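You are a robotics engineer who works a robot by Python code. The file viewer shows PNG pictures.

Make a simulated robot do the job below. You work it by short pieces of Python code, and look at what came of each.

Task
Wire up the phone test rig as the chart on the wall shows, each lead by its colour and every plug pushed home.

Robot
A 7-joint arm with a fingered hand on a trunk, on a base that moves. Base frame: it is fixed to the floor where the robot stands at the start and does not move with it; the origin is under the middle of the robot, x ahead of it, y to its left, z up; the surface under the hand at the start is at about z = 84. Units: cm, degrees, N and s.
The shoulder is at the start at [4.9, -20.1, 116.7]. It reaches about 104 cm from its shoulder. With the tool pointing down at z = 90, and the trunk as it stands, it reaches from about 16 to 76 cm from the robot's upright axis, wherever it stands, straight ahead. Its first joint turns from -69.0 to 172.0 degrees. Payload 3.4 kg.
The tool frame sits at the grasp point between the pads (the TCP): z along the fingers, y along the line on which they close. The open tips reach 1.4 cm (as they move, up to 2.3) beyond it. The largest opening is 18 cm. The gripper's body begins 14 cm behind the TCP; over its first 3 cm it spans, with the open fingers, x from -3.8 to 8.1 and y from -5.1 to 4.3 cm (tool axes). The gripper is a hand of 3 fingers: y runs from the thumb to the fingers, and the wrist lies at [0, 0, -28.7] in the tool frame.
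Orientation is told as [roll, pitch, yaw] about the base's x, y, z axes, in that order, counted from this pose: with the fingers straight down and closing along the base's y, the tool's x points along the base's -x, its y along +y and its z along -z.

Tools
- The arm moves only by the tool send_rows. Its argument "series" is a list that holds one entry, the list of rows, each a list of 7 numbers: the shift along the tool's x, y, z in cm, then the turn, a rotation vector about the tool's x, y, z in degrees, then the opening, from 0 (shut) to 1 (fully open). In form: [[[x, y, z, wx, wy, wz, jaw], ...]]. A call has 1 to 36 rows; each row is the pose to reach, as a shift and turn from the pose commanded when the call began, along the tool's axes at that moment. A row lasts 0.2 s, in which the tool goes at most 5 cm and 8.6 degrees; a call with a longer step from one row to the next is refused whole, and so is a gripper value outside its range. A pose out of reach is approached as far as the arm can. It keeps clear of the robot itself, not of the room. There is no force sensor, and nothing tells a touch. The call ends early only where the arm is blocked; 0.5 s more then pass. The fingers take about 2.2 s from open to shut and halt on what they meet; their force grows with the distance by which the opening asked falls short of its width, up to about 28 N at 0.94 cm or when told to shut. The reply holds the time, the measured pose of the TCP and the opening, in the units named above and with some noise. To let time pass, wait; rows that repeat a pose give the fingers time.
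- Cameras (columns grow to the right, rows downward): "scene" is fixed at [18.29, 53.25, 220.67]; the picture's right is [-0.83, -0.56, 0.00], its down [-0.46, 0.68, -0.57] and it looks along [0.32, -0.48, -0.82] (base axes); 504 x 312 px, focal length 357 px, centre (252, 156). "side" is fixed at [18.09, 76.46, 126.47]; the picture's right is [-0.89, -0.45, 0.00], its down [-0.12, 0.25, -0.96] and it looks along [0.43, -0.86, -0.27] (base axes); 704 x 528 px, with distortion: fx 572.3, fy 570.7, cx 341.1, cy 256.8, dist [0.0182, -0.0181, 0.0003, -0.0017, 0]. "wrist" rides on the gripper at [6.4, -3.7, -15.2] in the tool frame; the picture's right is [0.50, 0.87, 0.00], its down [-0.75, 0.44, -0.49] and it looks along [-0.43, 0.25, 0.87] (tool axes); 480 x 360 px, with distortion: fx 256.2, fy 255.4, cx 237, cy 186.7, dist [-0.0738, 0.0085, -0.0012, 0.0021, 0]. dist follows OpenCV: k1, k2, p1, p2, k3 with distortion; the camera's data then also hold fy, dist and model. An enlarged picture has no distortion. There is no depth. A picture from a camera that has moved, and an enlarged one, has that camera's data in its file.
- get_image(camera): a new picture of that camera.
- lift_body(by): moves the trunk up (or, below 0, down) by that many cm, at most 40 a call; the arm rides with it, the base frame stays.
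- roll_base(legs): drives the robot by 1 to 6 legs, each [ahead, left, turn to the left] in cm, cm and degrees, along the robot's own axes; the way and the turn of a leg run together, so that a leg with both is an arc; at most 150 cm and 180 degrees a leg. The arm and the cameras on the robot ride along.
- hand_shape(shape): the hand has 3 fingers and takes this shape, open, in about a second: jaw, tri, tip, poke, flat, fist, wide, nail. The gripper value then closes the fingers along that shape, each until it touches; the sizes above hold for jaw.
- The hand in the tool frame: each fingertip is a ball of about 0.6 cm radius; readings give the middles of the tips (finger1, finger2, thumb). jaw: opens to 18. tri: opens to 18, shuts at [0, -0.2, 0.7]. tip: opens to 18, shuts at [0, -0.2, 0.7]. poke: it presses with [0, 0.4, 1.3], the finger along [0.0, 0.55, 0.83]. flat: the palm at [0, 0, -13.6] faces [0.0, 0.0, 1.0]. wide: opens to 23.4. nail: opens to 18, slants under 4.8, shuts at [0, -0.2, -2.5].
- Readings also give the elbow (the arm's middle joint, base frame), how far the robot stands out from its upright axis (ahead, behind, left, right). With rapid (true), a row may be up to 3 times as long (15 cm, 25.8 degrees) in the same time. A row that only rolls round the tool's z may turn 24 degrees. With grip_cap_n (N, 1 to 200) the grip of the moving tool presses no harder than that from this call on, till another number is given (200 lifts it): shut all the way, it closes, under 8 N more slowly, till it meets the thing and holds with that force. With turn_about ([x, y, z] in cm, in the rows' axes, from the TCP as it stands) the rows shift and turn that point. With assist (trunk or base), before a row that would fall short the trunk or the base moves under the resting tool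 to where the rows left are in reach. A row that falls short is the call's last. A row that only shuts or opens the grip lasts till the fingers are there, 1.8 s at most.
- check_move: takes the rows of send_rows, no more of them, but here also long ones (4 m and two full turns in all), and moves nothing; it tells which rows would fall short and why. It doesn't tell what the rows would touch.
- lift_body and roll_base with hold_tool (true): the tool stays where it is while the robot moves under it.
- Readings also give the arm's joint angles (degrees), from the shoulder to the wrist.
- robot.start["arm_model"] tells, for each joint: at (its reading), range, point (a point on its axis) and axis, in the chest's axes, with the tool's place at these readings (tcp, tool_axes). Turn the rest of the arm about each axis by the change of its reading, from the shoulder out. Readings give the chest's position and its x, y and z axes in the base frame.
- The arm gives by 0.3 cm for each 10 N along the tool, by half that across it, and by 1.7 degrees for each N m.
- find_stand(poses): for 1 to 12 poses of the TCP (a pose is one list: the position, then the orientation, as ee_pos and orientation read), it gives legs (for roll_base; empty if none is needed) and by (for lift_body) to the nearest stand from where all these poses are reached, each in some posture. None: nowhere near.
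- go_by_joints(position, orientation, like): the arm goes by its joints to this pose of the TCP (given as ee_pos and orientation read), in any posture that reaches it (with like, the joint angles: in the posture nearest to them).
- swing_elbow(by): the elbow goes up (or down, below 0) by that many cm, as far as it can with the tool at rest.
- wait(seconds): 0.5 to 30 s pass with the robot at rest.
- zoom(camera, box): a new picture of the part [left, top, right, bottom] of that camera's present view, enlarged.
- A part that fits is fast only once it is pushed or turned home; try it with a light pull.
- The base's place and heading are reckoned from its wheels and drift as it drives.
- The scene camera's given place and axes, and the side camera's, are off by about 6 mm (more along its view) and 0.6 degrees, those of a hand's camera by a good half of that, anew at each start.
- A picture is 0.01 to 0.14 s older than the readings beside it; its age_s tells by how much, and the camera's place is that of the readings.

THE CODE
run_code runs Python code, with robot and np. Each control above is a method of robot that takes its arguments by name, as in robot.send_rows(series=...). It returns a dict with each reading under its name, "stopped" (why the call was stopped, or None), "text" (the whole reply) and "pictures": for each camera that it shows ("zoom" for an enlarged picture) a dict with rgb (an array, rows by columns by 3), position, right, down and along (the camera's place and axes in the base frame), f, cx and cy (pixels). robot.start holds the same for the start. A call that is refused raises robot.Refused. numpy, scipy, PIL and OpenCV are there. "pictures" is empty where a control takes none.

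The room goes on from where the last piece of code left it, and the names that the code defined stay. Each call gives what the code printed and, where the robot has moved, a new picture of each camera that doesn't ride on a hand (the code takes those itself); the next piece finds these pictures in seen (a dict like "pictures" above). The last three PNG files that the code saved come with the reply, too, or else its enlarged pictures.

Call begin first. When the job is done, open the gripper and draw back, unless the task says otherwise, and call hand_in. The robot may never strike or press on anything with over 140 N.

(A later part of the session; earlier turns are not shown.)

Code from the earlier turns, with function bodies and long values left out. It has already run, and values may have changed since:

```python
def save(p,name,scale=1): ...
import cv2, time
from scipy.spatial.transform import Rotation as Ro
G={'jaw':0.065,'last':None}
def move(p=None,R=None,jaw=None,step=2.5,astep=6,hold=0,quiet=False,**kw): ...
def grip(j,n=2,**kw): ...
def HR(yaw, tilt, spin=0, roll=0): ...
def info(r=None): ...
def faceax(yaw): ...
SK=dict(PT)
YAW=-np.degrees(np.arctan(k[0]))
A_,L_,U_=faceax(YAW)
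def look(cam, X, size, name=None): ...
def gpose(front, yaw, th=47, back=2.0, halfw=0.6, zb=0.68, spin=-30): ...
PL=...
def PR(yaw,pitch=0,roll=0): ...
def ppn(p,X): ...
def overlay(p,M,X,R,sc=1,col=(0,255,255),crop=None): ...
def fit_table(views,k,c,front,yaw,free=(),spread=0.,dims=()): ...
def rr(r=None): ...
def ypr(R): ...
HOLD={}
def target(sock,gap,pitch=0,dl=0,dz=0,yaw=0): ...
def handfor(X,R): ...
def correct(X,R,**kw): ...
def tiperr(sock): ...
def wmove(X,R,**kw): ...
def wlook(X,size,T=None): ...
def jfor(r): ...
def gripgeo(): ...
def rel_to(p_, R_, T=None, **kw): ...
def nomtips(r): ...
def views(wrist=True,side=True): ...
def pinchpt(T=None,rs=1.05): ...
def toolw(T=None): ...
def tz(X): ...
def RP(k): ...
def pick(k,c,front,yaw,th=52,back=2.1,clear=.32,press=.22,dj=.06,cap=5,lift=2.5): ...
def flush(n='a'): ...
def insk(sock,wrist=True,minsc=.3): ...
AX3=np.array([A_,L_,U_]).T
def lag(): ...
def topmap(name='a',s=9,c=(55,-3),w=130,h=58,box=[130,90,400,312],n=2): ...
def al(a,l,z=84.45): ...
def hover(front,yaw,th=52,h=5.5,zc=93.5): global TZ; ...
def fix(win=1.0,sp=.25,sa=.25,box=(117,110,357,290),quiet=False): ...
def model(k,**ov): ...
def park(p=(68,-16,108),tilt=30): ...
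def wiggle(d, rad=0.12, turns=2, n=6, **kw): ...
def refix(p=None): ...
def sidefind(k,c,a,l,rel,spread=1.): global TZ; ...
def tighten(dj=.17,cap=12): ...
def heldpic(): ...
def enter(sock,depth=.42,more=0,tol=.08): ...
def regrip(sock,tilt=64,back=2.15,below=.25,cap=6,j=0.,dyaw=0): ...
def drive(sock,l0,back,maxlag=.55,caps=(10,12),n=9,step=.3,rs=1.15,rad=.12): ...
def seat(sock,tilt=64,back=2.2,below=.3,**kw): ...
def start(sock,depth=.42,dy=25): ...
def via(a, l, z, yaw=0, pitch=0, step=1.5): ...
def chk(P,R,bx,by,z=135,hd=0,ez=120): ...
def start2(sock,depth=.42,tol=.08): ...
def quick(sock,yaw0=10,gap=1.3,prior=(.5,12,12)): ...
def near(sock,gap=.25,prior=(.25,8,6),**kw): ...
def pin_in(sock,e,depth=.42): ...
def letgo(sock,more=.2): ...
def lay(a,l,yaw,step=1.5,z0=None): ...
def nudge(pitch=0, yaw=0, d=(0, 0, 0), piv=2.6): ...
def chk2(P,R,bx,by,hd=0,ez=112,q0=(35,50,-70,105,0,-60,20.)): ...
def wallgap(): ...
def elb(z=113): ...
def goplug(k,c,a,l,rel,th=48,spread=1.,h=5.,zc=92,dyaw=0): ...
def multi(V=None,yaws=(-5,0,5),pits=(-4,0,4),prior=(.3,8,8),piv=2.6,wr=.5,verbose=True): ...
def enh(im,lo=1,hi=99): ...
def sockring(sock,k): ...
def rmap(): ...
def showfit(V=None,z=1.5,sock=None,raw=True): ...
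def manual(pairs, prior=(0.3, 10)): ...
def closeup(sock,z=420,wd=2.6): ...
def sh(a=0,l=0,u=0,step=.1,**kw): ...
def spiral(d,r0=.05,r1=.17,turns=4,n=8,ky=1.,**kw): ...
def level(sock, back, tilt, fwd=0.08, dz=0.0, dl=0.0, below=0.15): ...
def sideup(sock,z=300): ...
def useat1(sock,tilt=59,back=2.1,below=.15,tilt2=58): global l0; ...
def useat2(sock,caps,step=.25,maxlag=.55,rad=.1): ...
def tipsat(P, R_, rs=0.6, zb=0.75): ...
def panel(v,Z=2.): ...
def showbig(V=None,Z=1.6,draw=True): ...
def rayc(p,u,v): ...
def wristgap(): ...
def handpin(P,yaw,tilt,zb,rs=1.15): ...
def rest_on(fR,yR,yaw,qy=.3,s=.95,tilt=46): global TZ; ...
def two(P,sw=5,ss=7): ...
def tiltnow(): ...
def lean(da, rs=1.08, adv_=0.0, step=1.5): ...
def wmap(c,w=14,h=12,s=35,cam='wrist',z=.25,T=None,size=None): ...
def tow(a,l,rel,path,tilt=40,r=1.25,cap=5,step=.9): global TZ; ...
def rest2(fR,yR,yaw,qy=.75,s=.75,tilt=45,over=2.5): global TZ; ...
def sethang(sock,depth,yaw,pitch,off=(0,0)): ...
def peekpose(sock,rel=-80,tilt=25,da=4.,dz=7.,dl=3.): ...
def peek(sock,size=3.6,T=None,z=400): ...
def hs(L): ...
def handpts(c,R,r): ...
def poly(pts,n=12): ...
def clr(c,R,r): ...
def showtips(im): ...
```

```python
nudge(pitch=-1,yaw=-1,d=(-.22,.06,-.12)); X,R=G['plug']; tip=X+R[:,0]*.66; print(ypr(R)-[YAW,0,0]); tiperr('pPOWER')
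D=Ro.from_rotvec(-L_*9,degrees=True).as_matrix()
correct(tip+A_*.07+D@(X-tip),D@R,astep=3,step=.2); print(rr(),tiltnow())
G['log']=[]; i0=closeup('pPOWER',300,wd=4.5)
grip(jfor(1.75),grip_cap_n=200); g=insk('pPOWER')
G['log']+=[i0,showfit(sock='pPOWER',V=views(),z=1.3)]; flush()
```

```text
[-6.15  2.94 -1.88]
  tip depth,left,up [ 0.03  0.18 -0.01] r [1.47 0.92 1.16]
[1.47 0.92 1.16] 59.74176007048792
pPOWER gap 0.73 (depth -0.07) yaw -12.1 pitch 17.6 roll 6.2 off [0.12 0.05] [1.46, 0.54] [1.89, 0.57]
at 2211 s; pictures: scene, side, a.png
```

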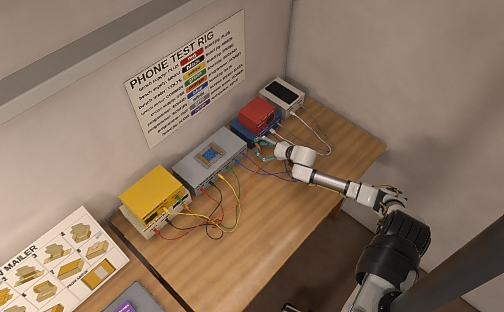

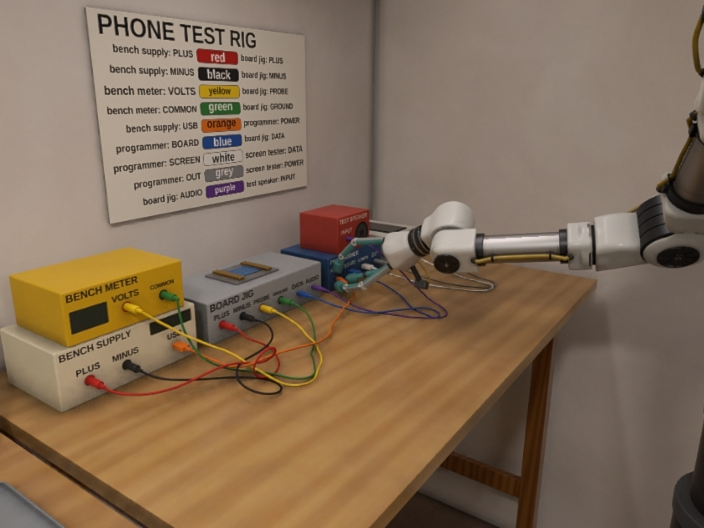

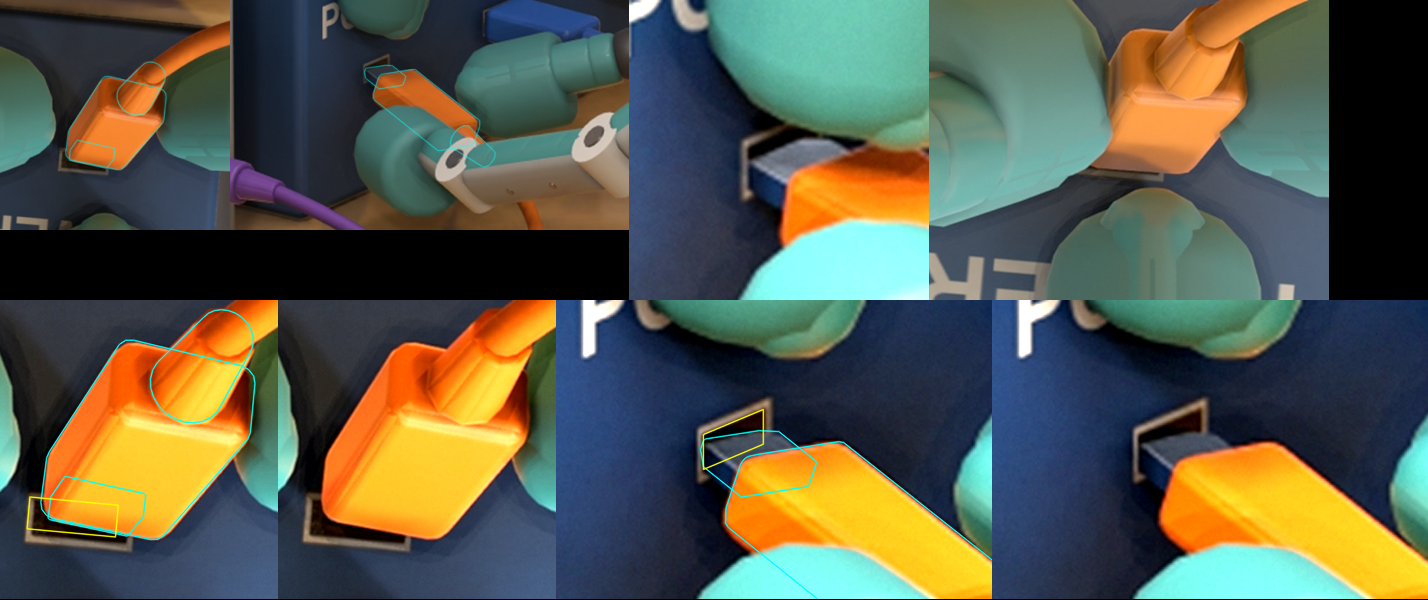

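```python
X,R=G['plug']; c,Rh=toolw(G['Tn'])
for r_ in(1.75,1.36):
    t=nomtips(r_)@Rh.T+c; print(r_,[((p-X)@R).round(2) for p in t])
print(ypr(R)-[YAW,0,0],rr())
save(closeup('pPOWER',400,wd=5),'a.png')
```

```text
1.75 [array([-2.1 ,  1.24,  0.04]), array([0.18, 0.53, 1.9 ]), array([-1.24, -1.65,  0.35])]
1.36 [array([-1.86,  0.97,  0.2 ]), array([-0.09,  0.42,  1.65]), array([-1.2 , -1.27,  0.44])]
[-12.14  17.64   6.16] [1.77 1.75 1.81]
at 2211 s; pictures: a.png
```

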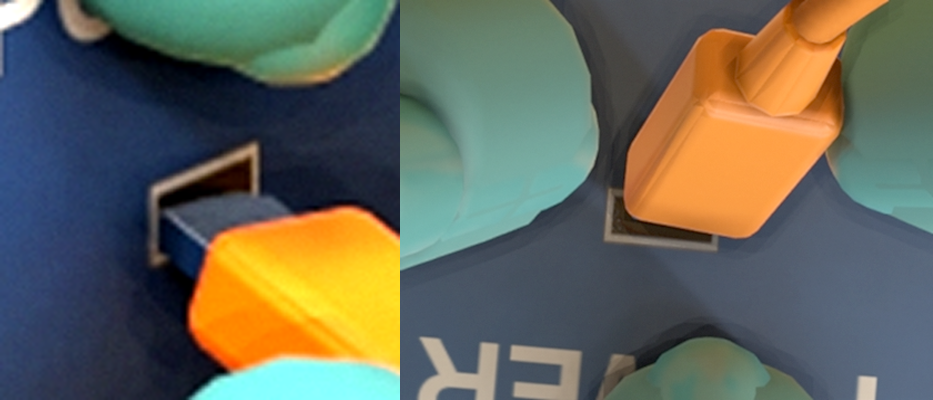

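```python
Rn=HR(YAW-4,60,-30,roll=3); tl=X+R@np.array([-2.15,1.25,-.22]); pn=tl-Rn@nomtips(1.75)[0]
print([((p-X)@R).round(2) for p in nomtips(1.75)@Rn.T+pn],[((p-X)@R).round(2) for p in nomtips(1.36)@Rn.T+pn],clr(pn,Rn,1.75))
rel_to(pn,Rn,step=.15,astep=2); G['log']=[]; g=insk('pPOWER')
X,R=G['plug']; c,Rh=toolw(G['Tn'])
for r_ in(1.75,1.36):
    t=nomtips(r_)@Rh.T+c; print(r_,[((p-X)@R).round(2) for p in t])
G['log'].append(closeup('pPOWER',300,wd=5)); flush()
```

```text
[array([-2.15,  1.25, -0.22]), array([-0.03,  0.  ,  1.55]), array([-1.79, -1.76, -0.18])] [array([-1.97,  0.93, -0.09]), array([-0.32, -0.04,  1.29]), array([-1.69, -1.4 , -0.05])] {'aud': 3.2, 'purL': 2.9, 'blC': 7.7, 'blL': 1.6, 'blA': 1.6, 'blR': 1.0, 'purR': -0.5, 'panel': -0.1}
pPOWER gap 0.71 (depth -0.05) yaw -14.3 pitch 22.0 roll 7.0 off [0.13 0.03] [1.61, 0.67] [2.1, 0.62]
1.75 [array([-2.22,  1.23,  0.01]), array([0.07, 0.06, 1.6 ]), array([-1.77, -1.76,  0.03])]
1.36 [array([-2.02,  0.92,  0.13]), array([-0.24,  0.01,  1.37]), array([-1.67, -1.41,  0.15])]
at 2213 s; pictures: scene, side, a.png
```

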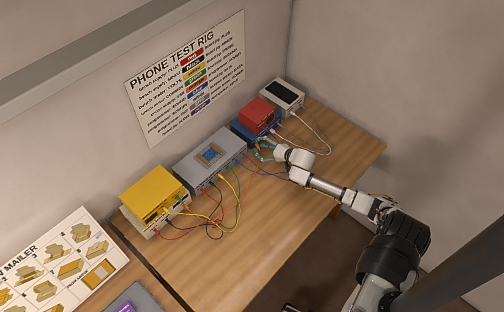

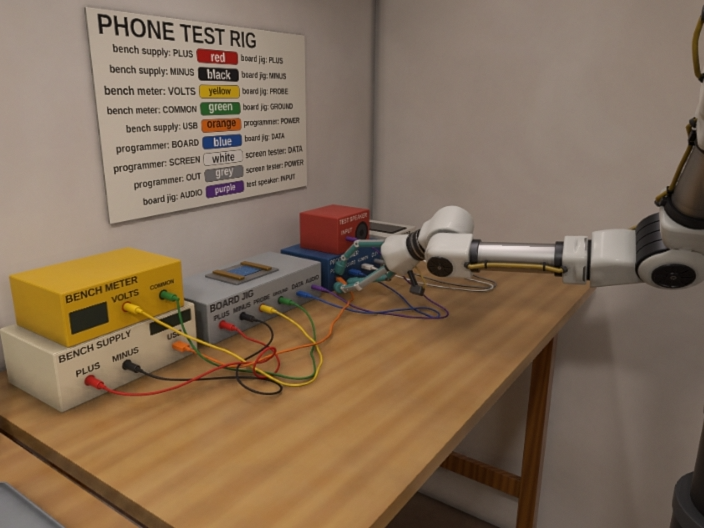

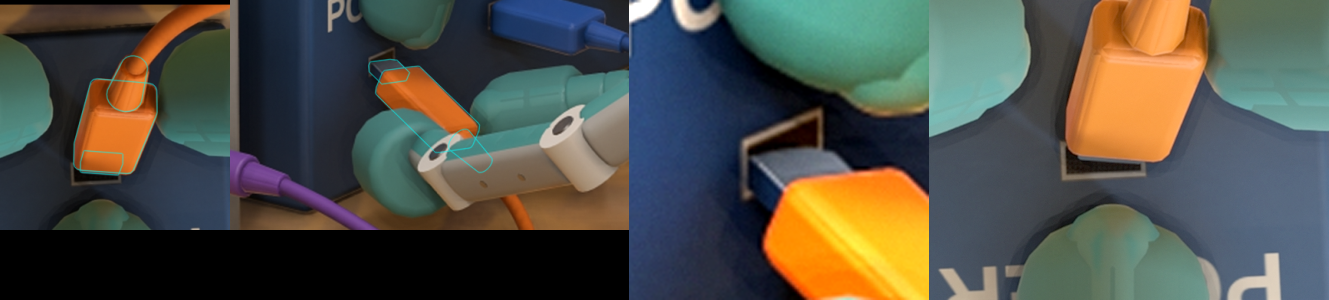

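```python
grip(jfor(1.24),3,grip_cap_n=5); print(rr()); G['log']=[]; g=insk('pPOWER')
X,R=G['plug']; c,Rh=toolw(G['Tn']); print([((p-X)@R).round(2) for p in nomtips(1.36)@Rh.T+c])
G['log'].append(closeup('pPOWER',300,wd=5)); flush()
```

```text
[1.23 0.71 1.24]
pPOWER gap 0.67 (depth -0.01) yaw -9.8 pitch 16.4 roll 5.5 off [0.07 0.  ] [0.45, 0.03] [1.52, 0.35]
[array([-2.03,  1.13, -0.09]), array([-0.45,  0.1 ,  1.32]), array([-1.83, -1.22, -0.05])]
at 2214 s; pictures: scene, side, a.png
```

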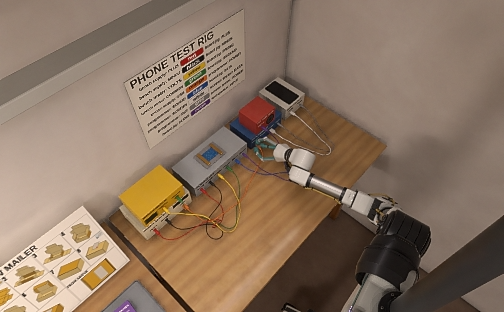

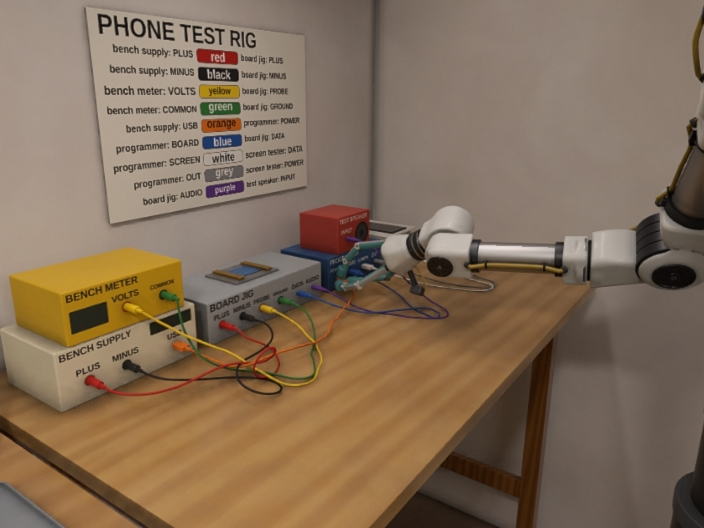

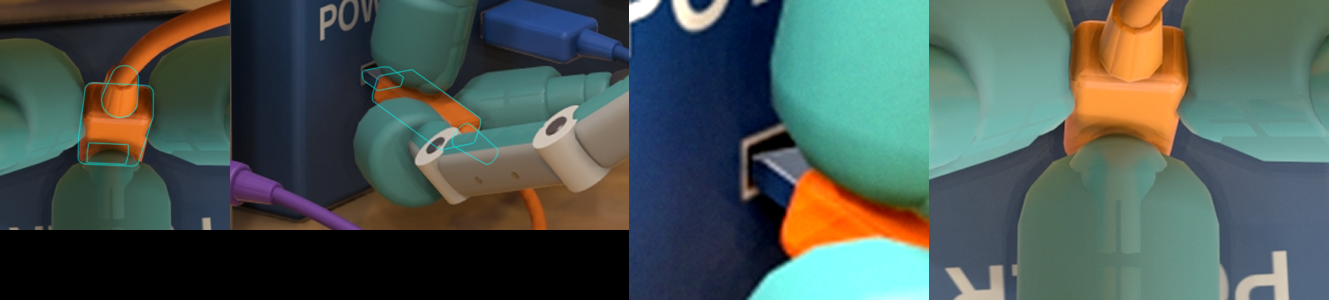

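```python
level('pPOWER',1.93,56,fwd=.14,below=.07,dl=-.03); print(rr()); G['log']=[closeup('pPOWER',300,wd=4.5)]; l0=lag(); print(l0)
spiral(.12,r0=.03,r1=.06,turns=1); G['log'].append(closeup('pPOWER',300,wd=4.5)); print(rr(),lag()-l0); flush()
```

```text
[1.49 0.95 1.35]
[-0.05  0.13  0.03]
[1.49 0.95 1.35] [-0.04  0.07  0.01]
at 2218 s; pictures: scene, side, a.png
```

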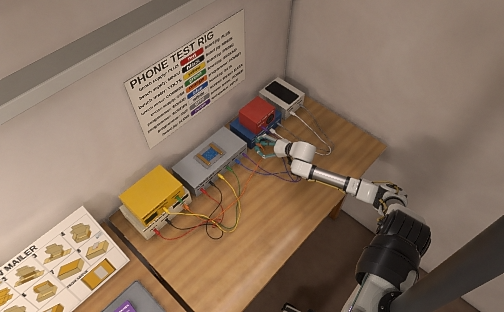

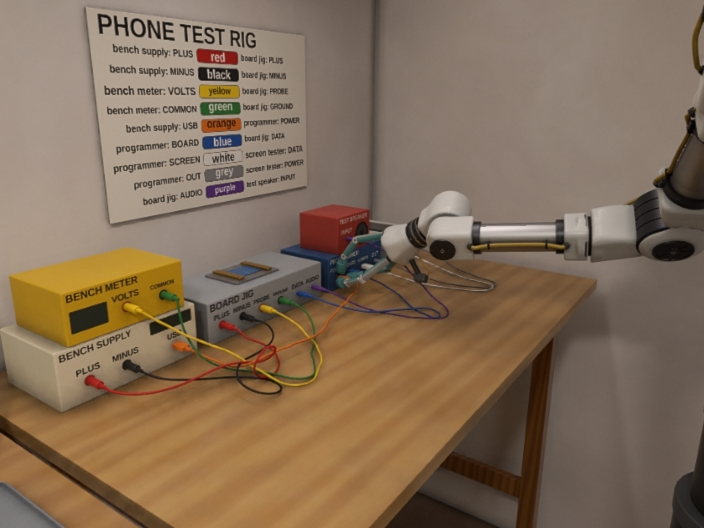

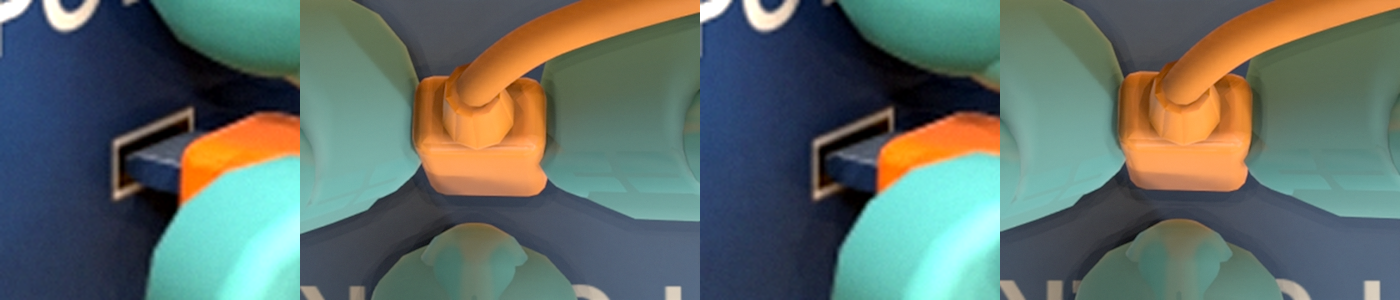

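```python
G['log']=[]; g=insk('pPOWER')
X,R=G['plug']; c,Rh=toolw(G['Tn']); print([((p-X)@R).round(2) for p in nomtips(1.38)@Rh.T+c])
G['log'].append(showfit(sock='pPOWER',V=views())); flush()
```

```text
pPOWER gap 0.69 (depth -0.03) yaw 1.0 pitch 1.0 roll 3.3 off [0.06 0.03] [0.59, 0.41] [0.55, 0.12]
[array([-1.71,  1.17, -0.06]), array([-0.54,  0.06,  1.7 ]), array([-1.75, -1.22,  0.08])]
at 2218 s; pictures: a.png
```

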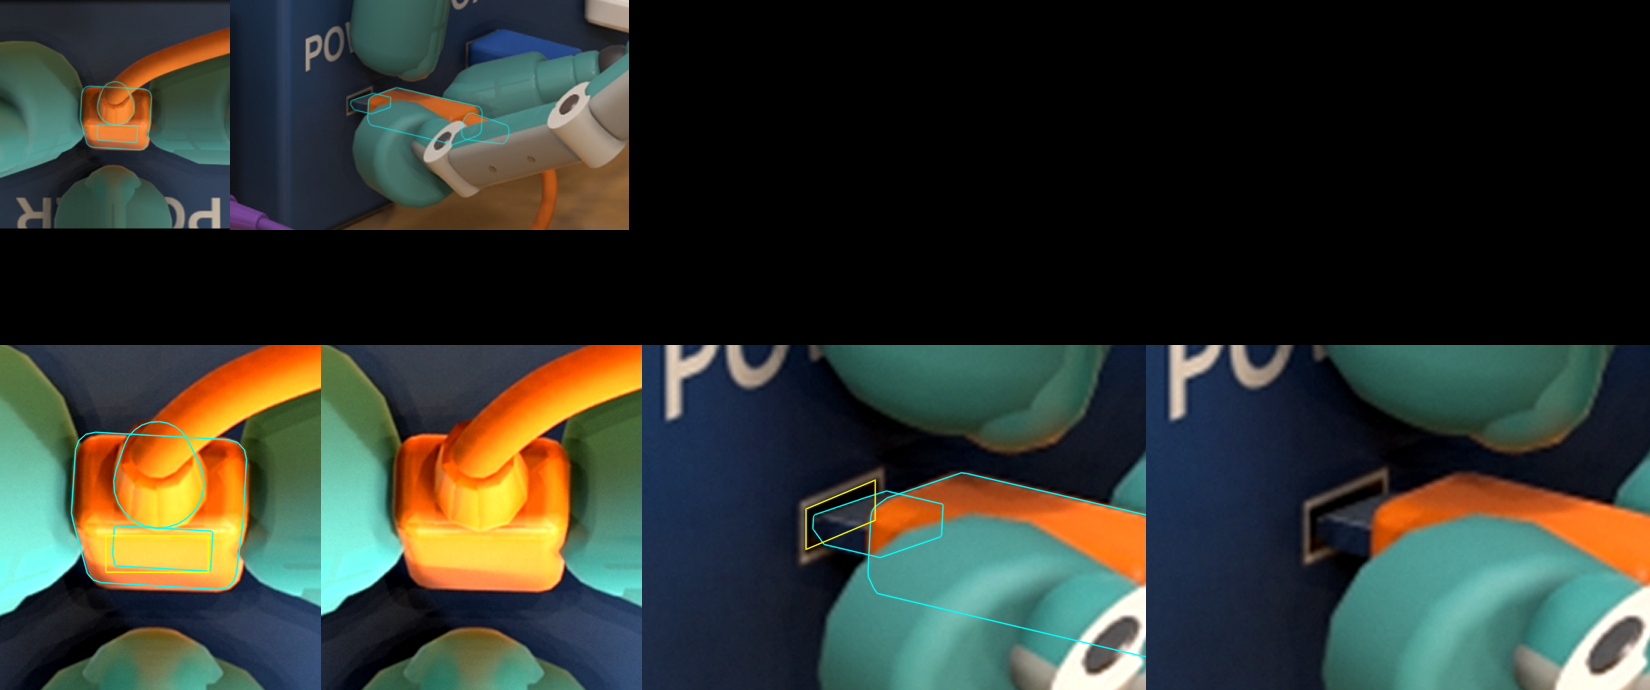

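```python
lean(5.5,rs=1.38); sh(0,0,-.04)
grip(0.,3,grip_cap_n=7); print(rr()); G['log']=[closeup('pPOWER',230,wd=4.5)]; l0=lag()
lg=useat2('pPOWER',(11,13),step=.22,rad=.08); G['log'].append(closeup('pPOWER',230,wd=4.5)); flush()
```

```text
[1.21 0.38 1.11]
[-0.04  0.01  0.04] [1.14 0.21 0.87]
[-0.14  0.03  0.08] [1.14 0.15 0.85]
at 2224 s; pictures: scene, side, a.png
```

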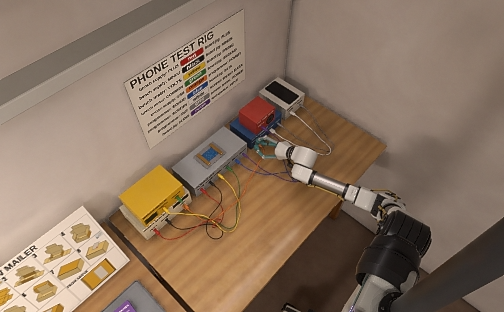

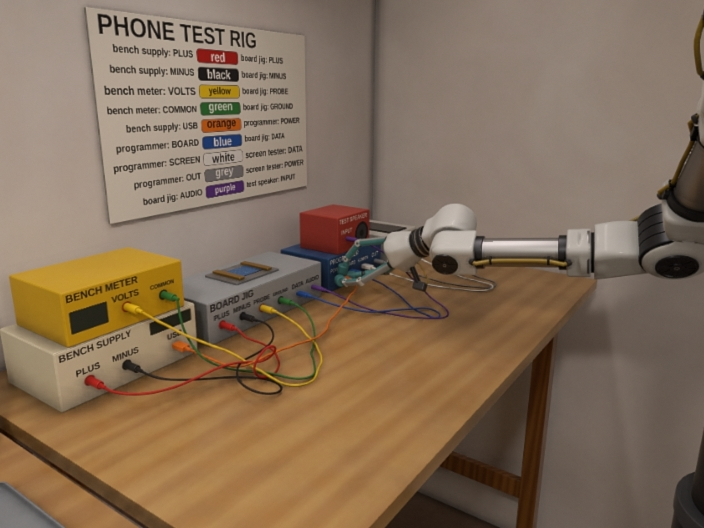

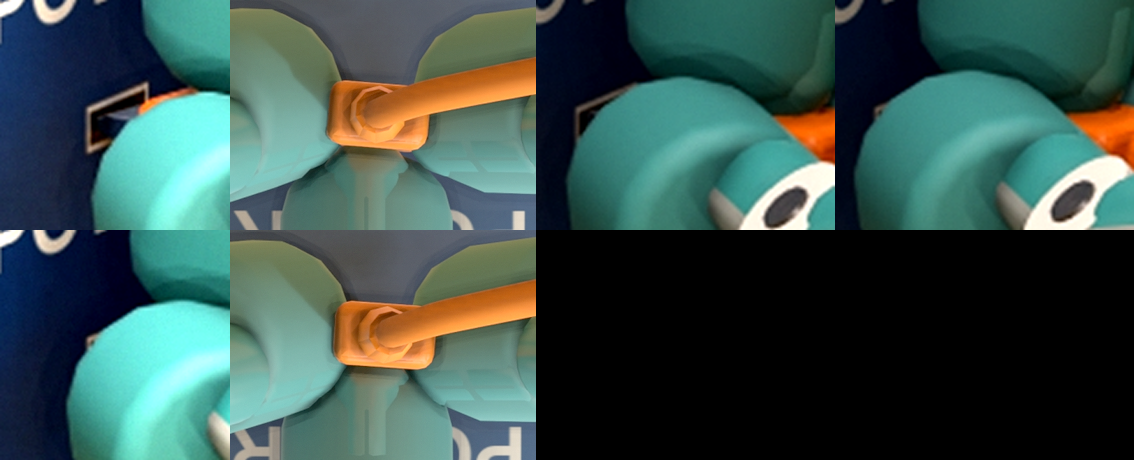

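```python
G['log']=[]; g=insk('pPOWER')
v=look('side',SK['pPOWER']-A_*2,6); M=model('C'); o=[]
for d in(0.,.3):
    R=PR(YAW,-4); X=SK['pPOWER']+R[:,0]*(d-.66)+L_*.05; o.append(overlay(v,M,X,R,1,crop=(420,260)))
G['log']+=o; flush(); print(rr(),(pinchpt(rs=1.1)-SK['pPOWER'])@AX3)
```

```text
pPOWER gap 0.02 (depth 0.64) yaw -4.3 pitch -1.5 roll 4.3 off [0.   0.03] [0.45, 0.02] [0.67, 0.12]
[1.14 0.15 0.85] [-2.   -0.05  0.17]
at 2224 s; pictures: a.png
```

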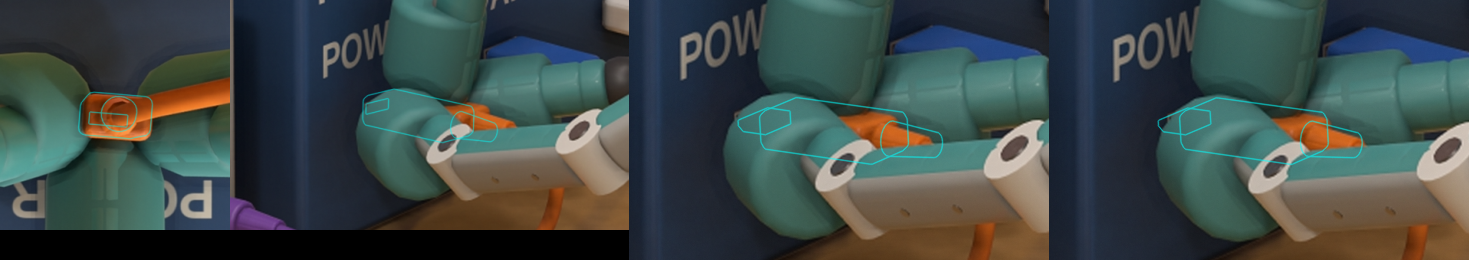

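```python
def rear(sock,k,ds=(.3,None),pitch=-1):
    v=look('side',SK[sock]-A_*2,6); M=model(k); o=[]
    for d in ds:
        d=PL[k]['pin'] if d is None else d; R=PR(YAW,pitch); X=SK[sock]+R[:,0]*(d-PL[k]['pin'])+L_*.03; o.append(overlay(v,M,X,R,1,crop=(420,260)))
    return np.hstack(o)
sh(0,0,-.1); G['log']=[]
lg=useat2('pPOWER',(14,15,16),step=.22,rad=.08,maxlag=.5); G['log']=[closeup('pPOWER',260,wd=4.5),rear('pPOWER','C')]; flush(); print((pinchpt(rs=1.1)-SK['pPOWER'])@AX3)
```

```text
[-0.23  0.06  0.16] [1.14 0.15 0.86]
[ 0.01 -0.04 -0.03] [0.41 0.74 0.37]
[-0.04  0.02 -0.04] [1.77 1.17 0.87]
[-1.21 -0.13 -0.02]
at 2234 s; pictures: scene, side, a.png
```

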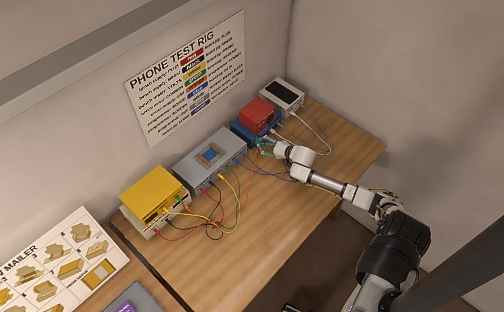

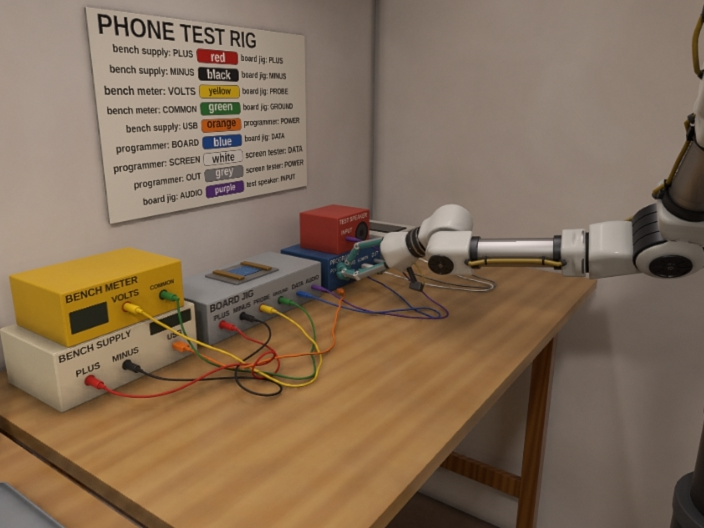

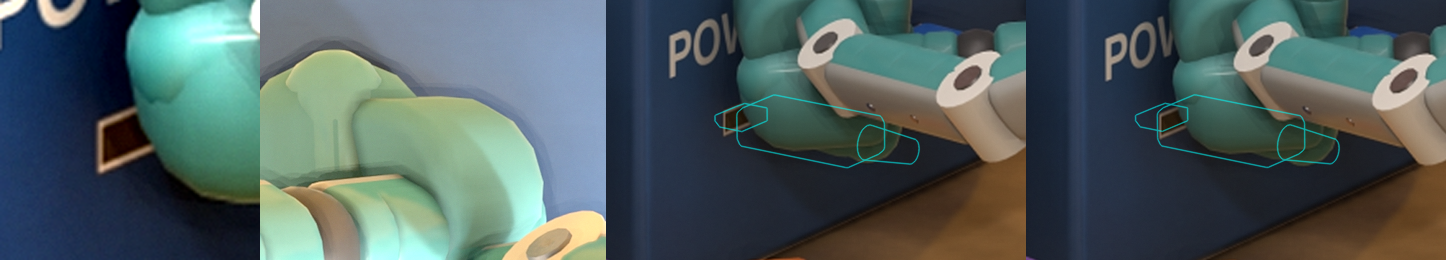

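```python
sh(-2.,1.5,1.5,step=.8); grip(jfor(2.4),3,grip_cap_n=200); print(rr(),G['last']['fingertips']); grip(jfor(RP('C')+.45),2); print(rr())
sh(-4,2.5,3,step=1.2)
wmove(*handpin(al(68,-16),YAW-15,44,8),quiet=True); info()
f,y=sidefind('C','orange',75.5,-19.5,-55,spread=1.5)
save(hs([wmap((69,-16),w=22,h=18,s=28),cv2.resize(look('side',al(68,-4,85),50)['rgb'],(704,528)),G['sf']]),'a.png')
```

```text
[2.46 2.37 2.4 ] [[2.15, 1.19, 0.68], [-2.04, 1.21, 0.73], [-0.03, -2.4, 0.7]]
[1.79 1.79 1.84]
[2.7, 39.6, -8.2, 110.4, 10.0, -70.5, -15.2] el [11.32, -21.8, 104.86] out [62.9, 28.8, 26.5, 53.0] base [4.09, 22.29, 0.8] ch [4.76, 21.86, 134.66]
side: a,l 76.9 -20.2 rel yaw -38.5 score 0.69
at 2243 s; pictures: scene, side, a.png
```

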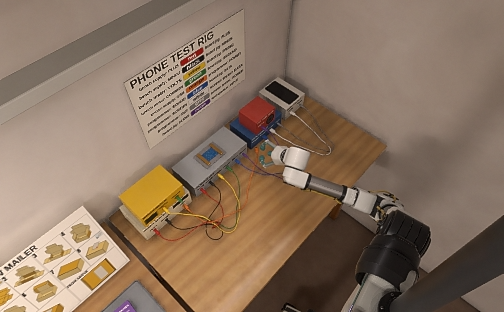

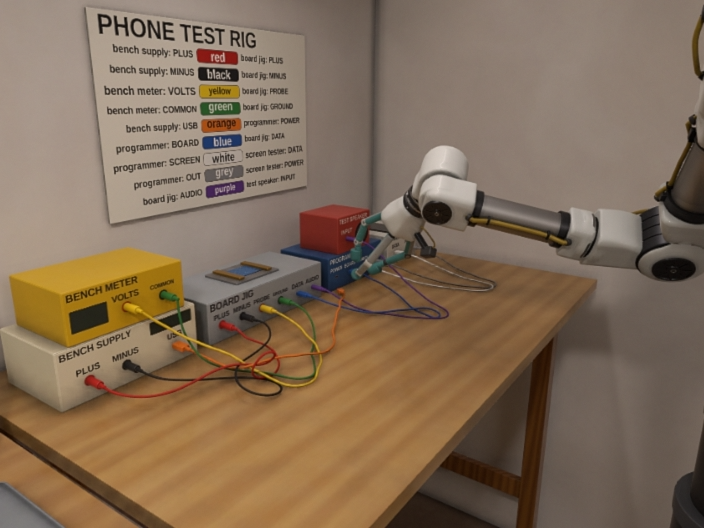

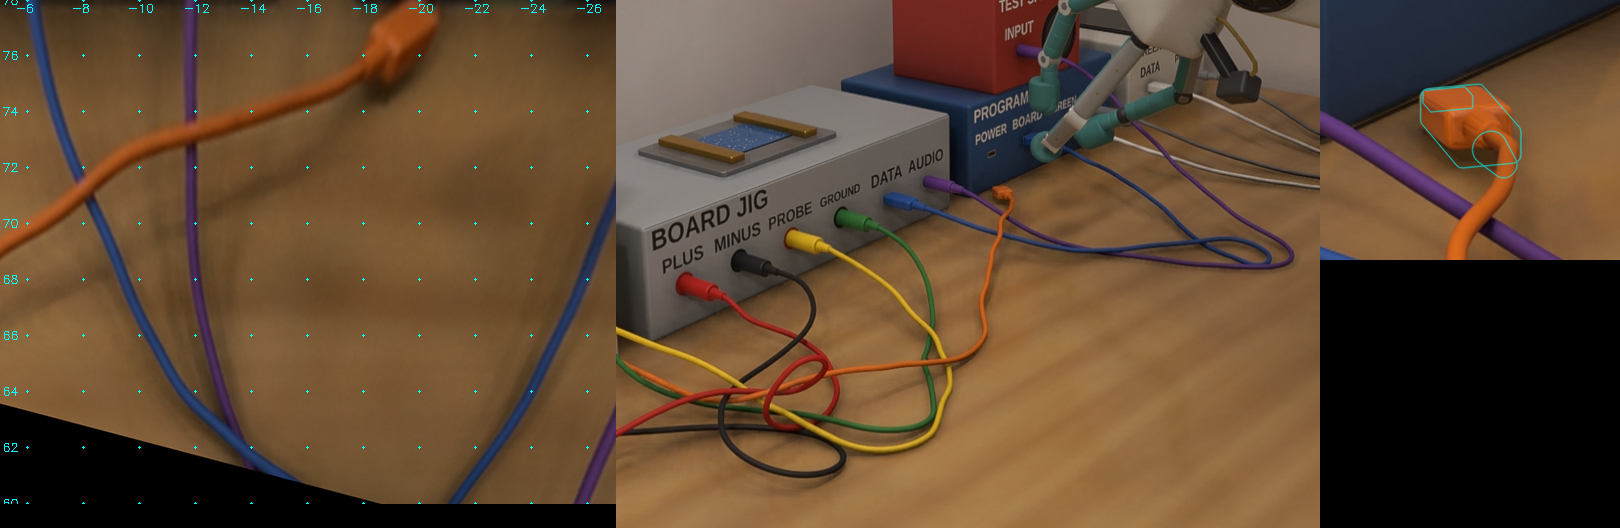

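```python
T=fix(quiet=True,box=(60,110,420,360))[0]; G['Tn']=T; mid=f-faceax(y)[0]*1.4+U_*.3
V=[wlook(mid,7,T),look('side',mid,8)]; TZ=tz(f)
best=None
for y0 in(-38,-50):
    o=fit_table(V,'C','orange',f,YAW+y0,free=('pitch','z','roll'),spread=.5)
    if best is None or o[3]>best[3]: best=o
X,yw_,R,sc,ex,M=best; print(X@A_,X@L_,X[2]-TZ,yw_-YAW,sc,ypr(R),G['nfix'])
save(hs([overlay(v,M,X,R,1,crop=(440,340)) for v in V]),'a.png'); fO,yO,RO=X,yw_,R
Pn=X-R[:,0]*1.95
for rel in(-42,-34,-26):
    for th in(44,50,56):
        gp,gR=gpose(Pn+faceax(YAW+rel)[0]*2.,YAW+rel,th=th,back=2.); c_=clr(gp,gR,1.8); print(rel,th,{k:c_[k] for k in('aud','purL','blA','purR','panel')})
```

```text
76.56971373729424 -19.800567006271727 0.4851080926766258 -43.4590692964489 0.7846839275266067 [-52.03  -9.37   1.38] 19
-42 44 {'aud': -1.1, 'purL': -0.8, 'blA': 4.3, 'purR': 4.7, 'panel': 0.1}
-42 50 {'aud': -0.7, 'purL': -0.4, 'blA': 4.4, 'purR': 5.2, 'panel': 0.3}
-42 56 {'aud': -0.1, 'purL': -0.1, 'blA': 4.6, 'purR': 5.6, 'panel': 0.5}
-34 44 {'aud': -0.7, 'purL': -0.8, 'blA': 4.5, 'purR': 4.8, 'panel': -0.0}
-34 50 {'aud': -0.3, 'purL': -0.7, 'blA': 4.7, 'purR': 5.2, 'panel': 0.2}
-34 56 {'aud': 0.2, 'purL': -0.5, 'blA': 4.8, 'purR': 5.4, 'panel': 0.4}
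-26 44 {'aud': 0.2, 'purL': -0.4, 'blA': 4.5, 'purR': 3.9, 'panel': -0.2}
-26 50 {'aud': 0.5, 'purL': -0.6, 'blA': 4.6, 'purR': 4.1, 'panel': 0.0}
-26 56 {'aud': 0.8, 'purL': -1.0, 'blA': 4.7, 'purR': 4.3, 'panel': 0.2}
at 2243 s; pictures: a.png
```

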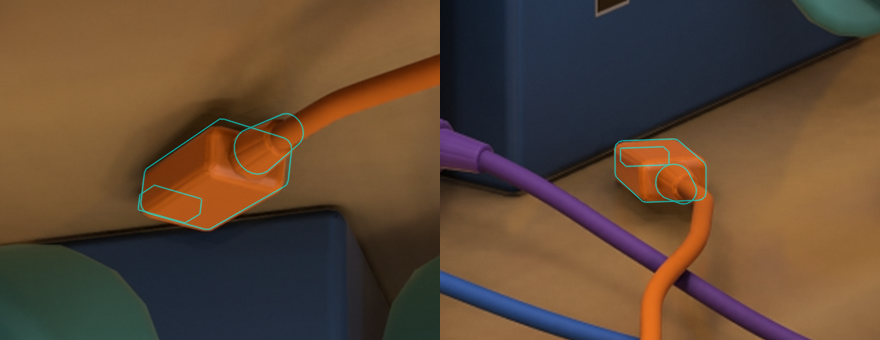

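```python
yh=YAW-28; Pn=fO-RO[:,0]*2.05; f2=Pn+faceax(yh)[0]*2.05; f2[2]=TZ+.375
gp,gR=gpose(f2,yh,th=51,back=2.05); print(clr(gp,gR,1.85),clr(gp+[0,0,3],gR,1.85))
wmove(gp+[0,0,4]-A_*2,gR,quiet=True); wmove(gp+[0,0,3],gR,quiet=True,step=.8)
G['pics']=[]
pick('C','orange',f2,yh,th=51,back=2.05,clear=.4,press=.3,dj=.12,cap=5,lift=1.5)
HOLD['R']=HOLD['R']@PR(-5,-11); HOLD['X']=HOLD['X']+HOLD['R'][:,2]*.03
via(73.5,-19.5,86.6,yaw=-22,pitch=-6,step=1.)
G['V']=views(); gripgeo()
save(showfit(),'b.png')
```

```text
{'aud': 0.4, 'purL': -0.8, 'blC': 3.3, 'blL': 1.9, 'blA': 4.8, 'blR': 4.4, 'purR': 4.4, 'panel': 0.1} {'aud': 0.6, 'purL': 0.9, 'blC': 4.2, 'blL': 4.1, 'blA': 4.1, 'blR': 4.5, 'purR': 4.0, 'panel': 0.1}
centre 0.58 axial -0.07 yaw -38.8 sc 0.69; ez -0.06 down [-0.06 -0.02  0.32] [0.79 2.94 0.72] [1.82 2.02 1.85]
closed [1.36 0.63 1.23] lifted [1.42 1.14 1.34]
via 73.5 -19.5 86.6 [1.42 1.13 1.34]
  pinch 2.02 behind, -0.04 above axis; top tip 1.15 behind, 1.48 above; lean 59.7
at 2255 s; pictures: scene, side, a.png, b.png
```

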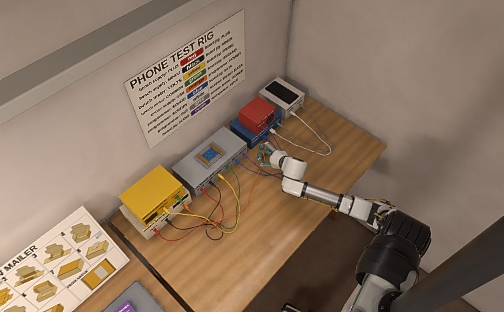

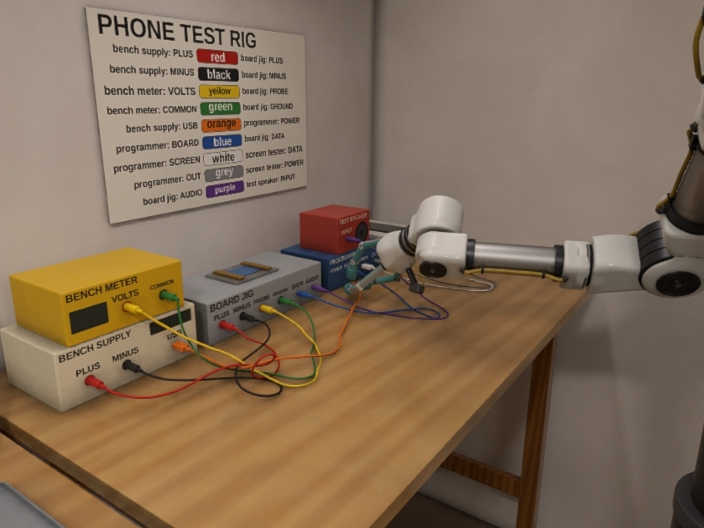

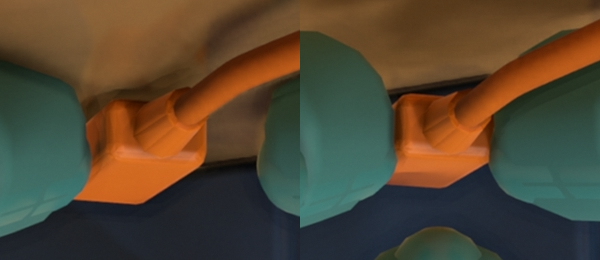

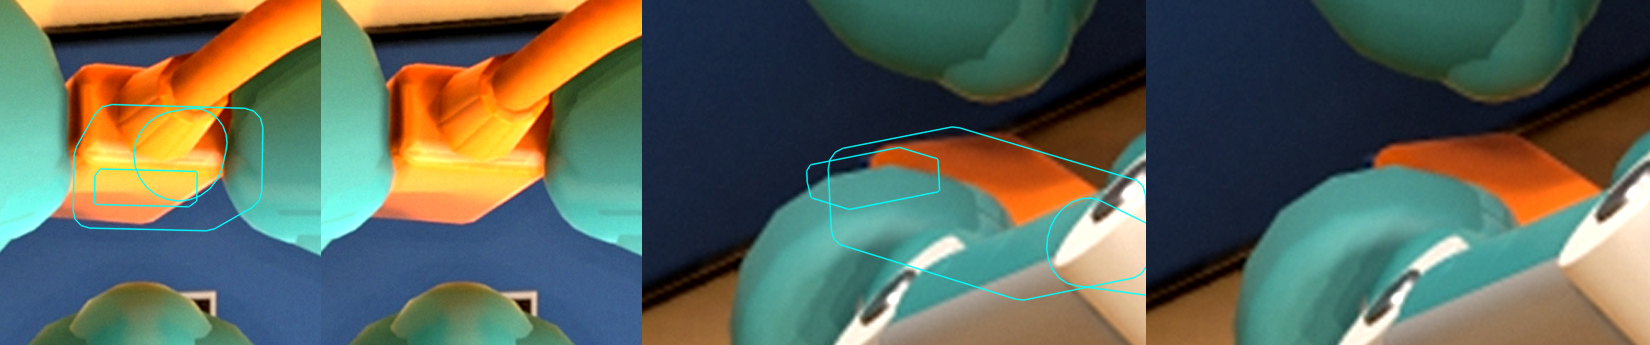

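```python
nudge(yaw=-8,pitch=5,d=(0,-.25,-.25))
via(69.5,-19.5,85.4,yaw=-40,pitch=0,step=1.5)
via(68.5,-19.5,84.45,yaw=-42,pitch=0,step=.5)
grip(jfor(RP('C')+.5),grip_cap_n=200); move(G['p']+[0,0,3.5]-A_*1+L_*.5,step=1,quiet=True)
wmove(al(58,-18,98),HR(YAW-10,40,-30),quiet=True); wmove(al(52,-34,102),HR(YAW,35,-30),quiet=True); info()
topmap(name='b',c=(63,6),w=72,h=34,s=20,box=[160,130,310,260])
v=look('side',al(64,17,85),24); save(v['rgb'],'a.png')
```

```text
via 69.5 -19.5 85.4 [1.42 1.13 1.34]
via 68.5 -19.5 84.45 [1.35 1.13 1.32]
[-31.8, 50.5, 45.7, 120.1, 58.4, -75.8, -52.1] el [-3.01, -28.6, 114.36] out [45.3, 28.9, 26.4, 69.9] base [4.08, 22.29, 0.8] ch [4.58, 21.78, 134.74]
at 2265 s; pictures: scene, side, b.png, a.png
```

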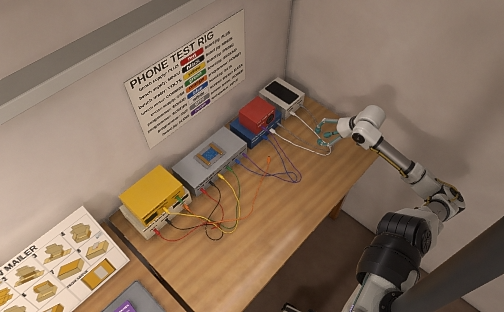

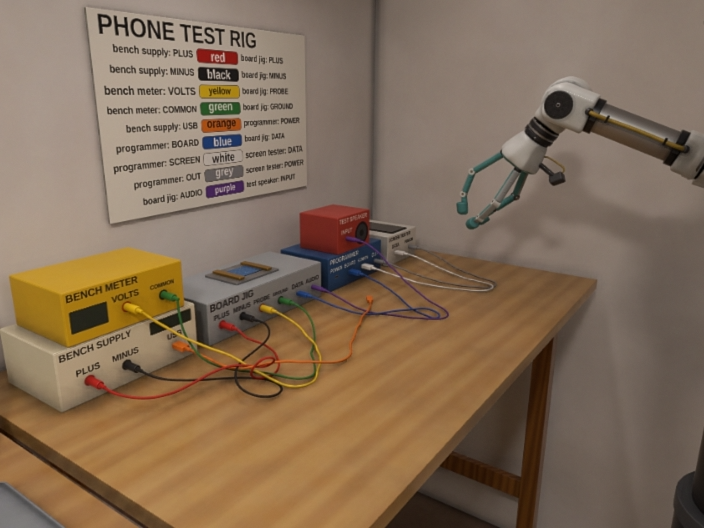

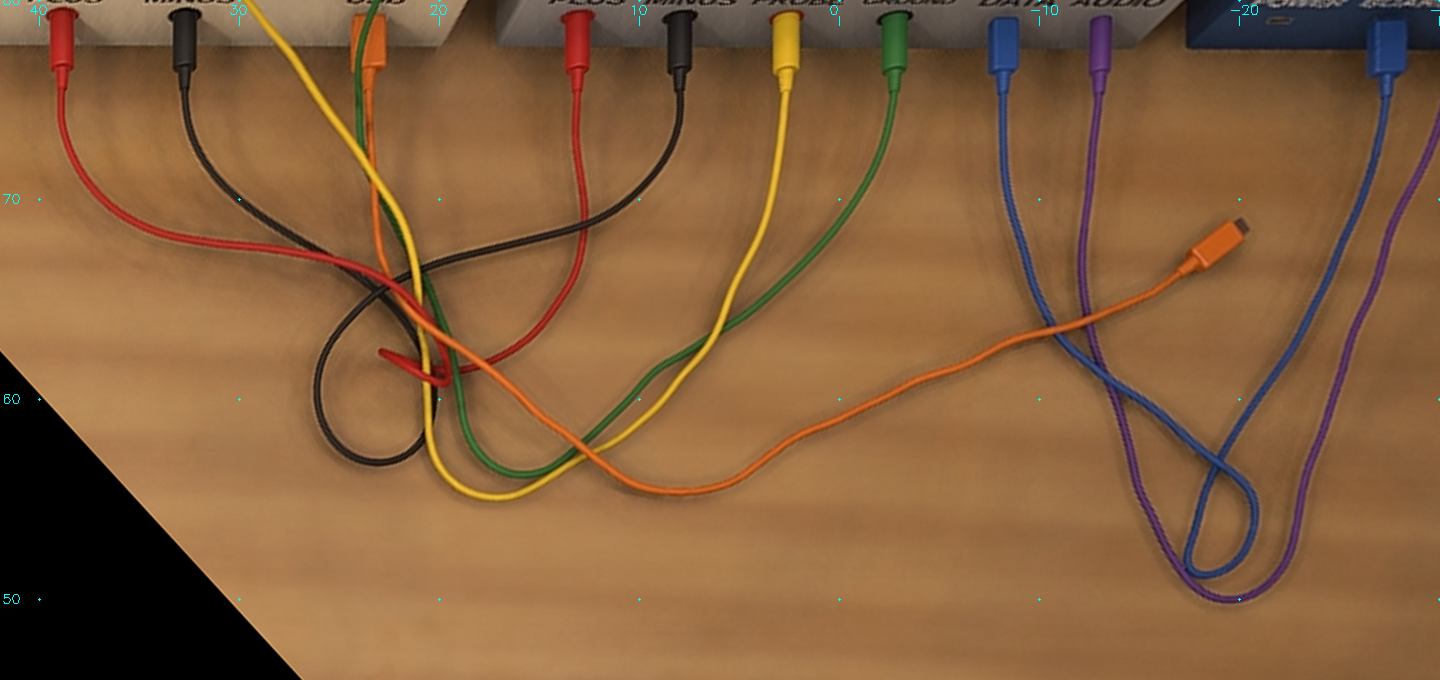

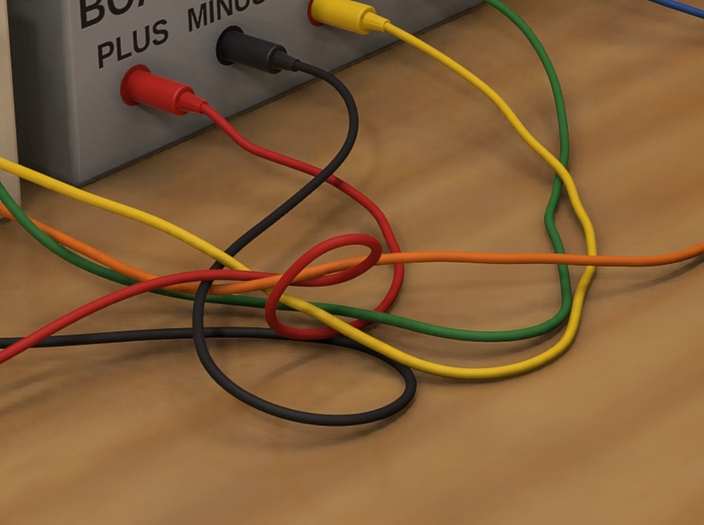

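```python
wmove(al(58,-20,98),HR(YAW-15,40,-30),quiet=True); elb(104)
P=al(61.5,-21.8); TZ=tz(P); ywr=YAW-28
r=wmove(*handpin(P,ywr,48,4.5,rs=1.4),quiet=True); info(); print(np.array(r['ee_pos'])-G['p'])
save(hs([wmap((62,-21),w=12,h=14,s=40,z=.2),wmap((62,-21),w=12,h=14,s=40,z=.2,cam='side')]),'a.png')
```

```text
[-9.2, 36.3, 12.0, 127.4, 19.0, -84.1, -26.5] el [5.09, -20.69, 103.89] out [52.9, 28.8, 26.5, 54.9] base [4.08, 22.29, 0.8] ch [4.59, 21.83, 134.71]
[-7.2, 24.3, 4.6, 111.5, -6.9, -67.6, -16.1] el [5.3, -13.73, 99.38] out [55.3, 28.8, 26.5, 55.6] base [4.09, 22.29, 0.8] ch [4.65, 21.99, 134.62]
[-0.05  0.31 -0.08]
at 2269 s; pictures: scene, side, a.png
```

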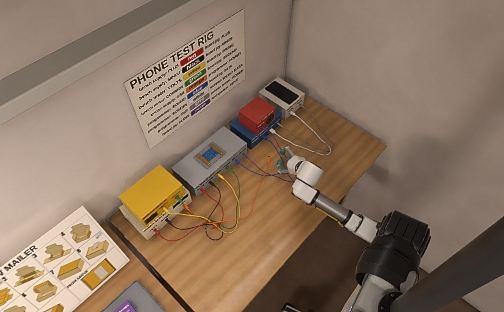

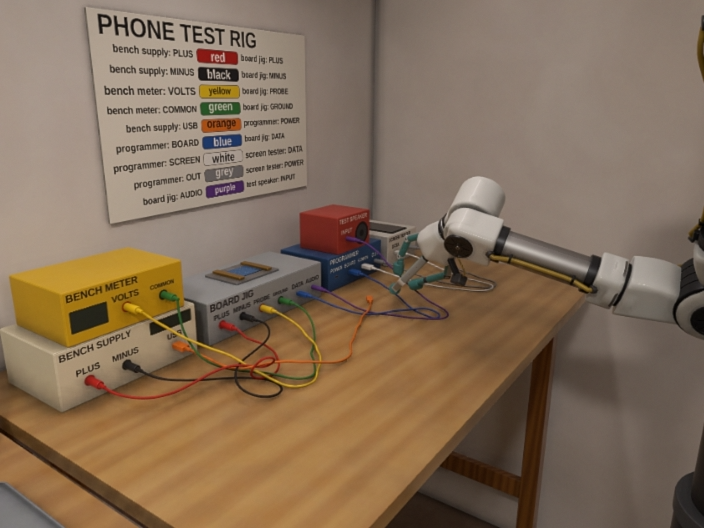

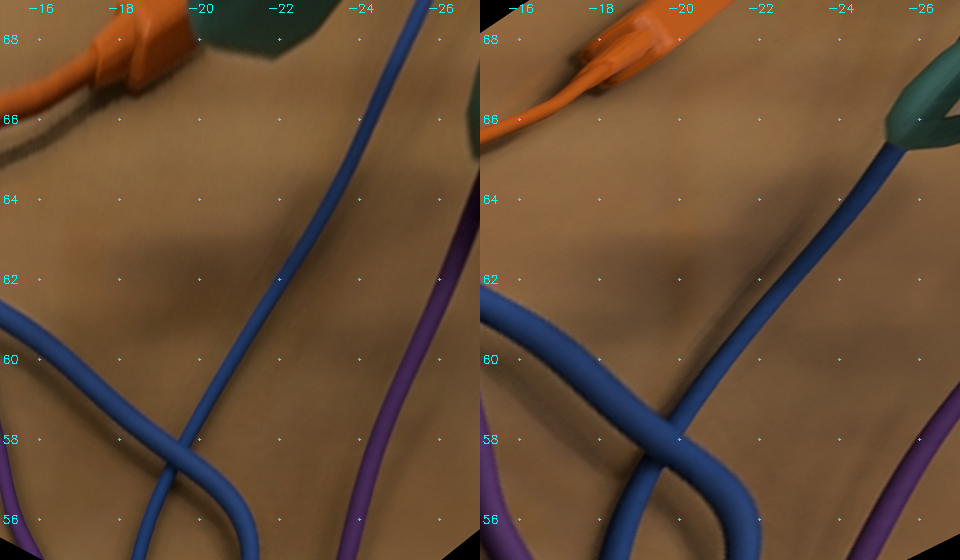

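```python
f,y=sidefind('C','orange',68.6,-19.9,-50,spread=1.)
hover(f,y,th=46,h=3.6,zc=89.5)
T=fix(quiet=True,box=(60,110,420,360))[0]; G['Tn']=T; mid=f-faceax(y)[0]*1.4
V=[wlook(mid,8,T),look('side',mid,9)]; TZ=tz(f)
X,yw_,R,sc,ex,M=fit_table(V,'C','orange',f,y,free=('pitch','z','roll'),spread=.4); print(X@A_,X@L_,X[2]-TZ,yw_-YAW,sc,ypr(R),G['nfix'])
save(hs([overlay(v,M,X,R,1,crop=(400,340)) for v in V]),'a.png'); fO,yO,RO=X,yw_,R
gp,gR=gpose(X,yw_,th=48,back=1.85); print(clr(gp,gR,1.8))
```

```text
side: a,l 68.9 -20.0 rel yaw -52.8 score 0.85
[15.5, 12.9, -2.9, 89.7, -27.6, -82.4, 1.9] el [19.66, -6.08, 99.28] out [62.7, 28.7, 26.5, 53.8] base [4.08, 22.29, 0.8] ch [4.81, 22.04, 134.78]
68.80852764958951 -19.89901870885186 0.4256587686345057 -52.42854373796918 0.9757108724648096 [-61.     0.14  -1.16] 21
{'aud': 4.6, 'purL': 0.1, 'blC': 6.0, 'blL': 1.5, 'blA': 6.2, 'blR': 3.4, 'purR': 4.1, 'panel': 7.9}
at 2271 s; pictures: scene, side, a.png
```

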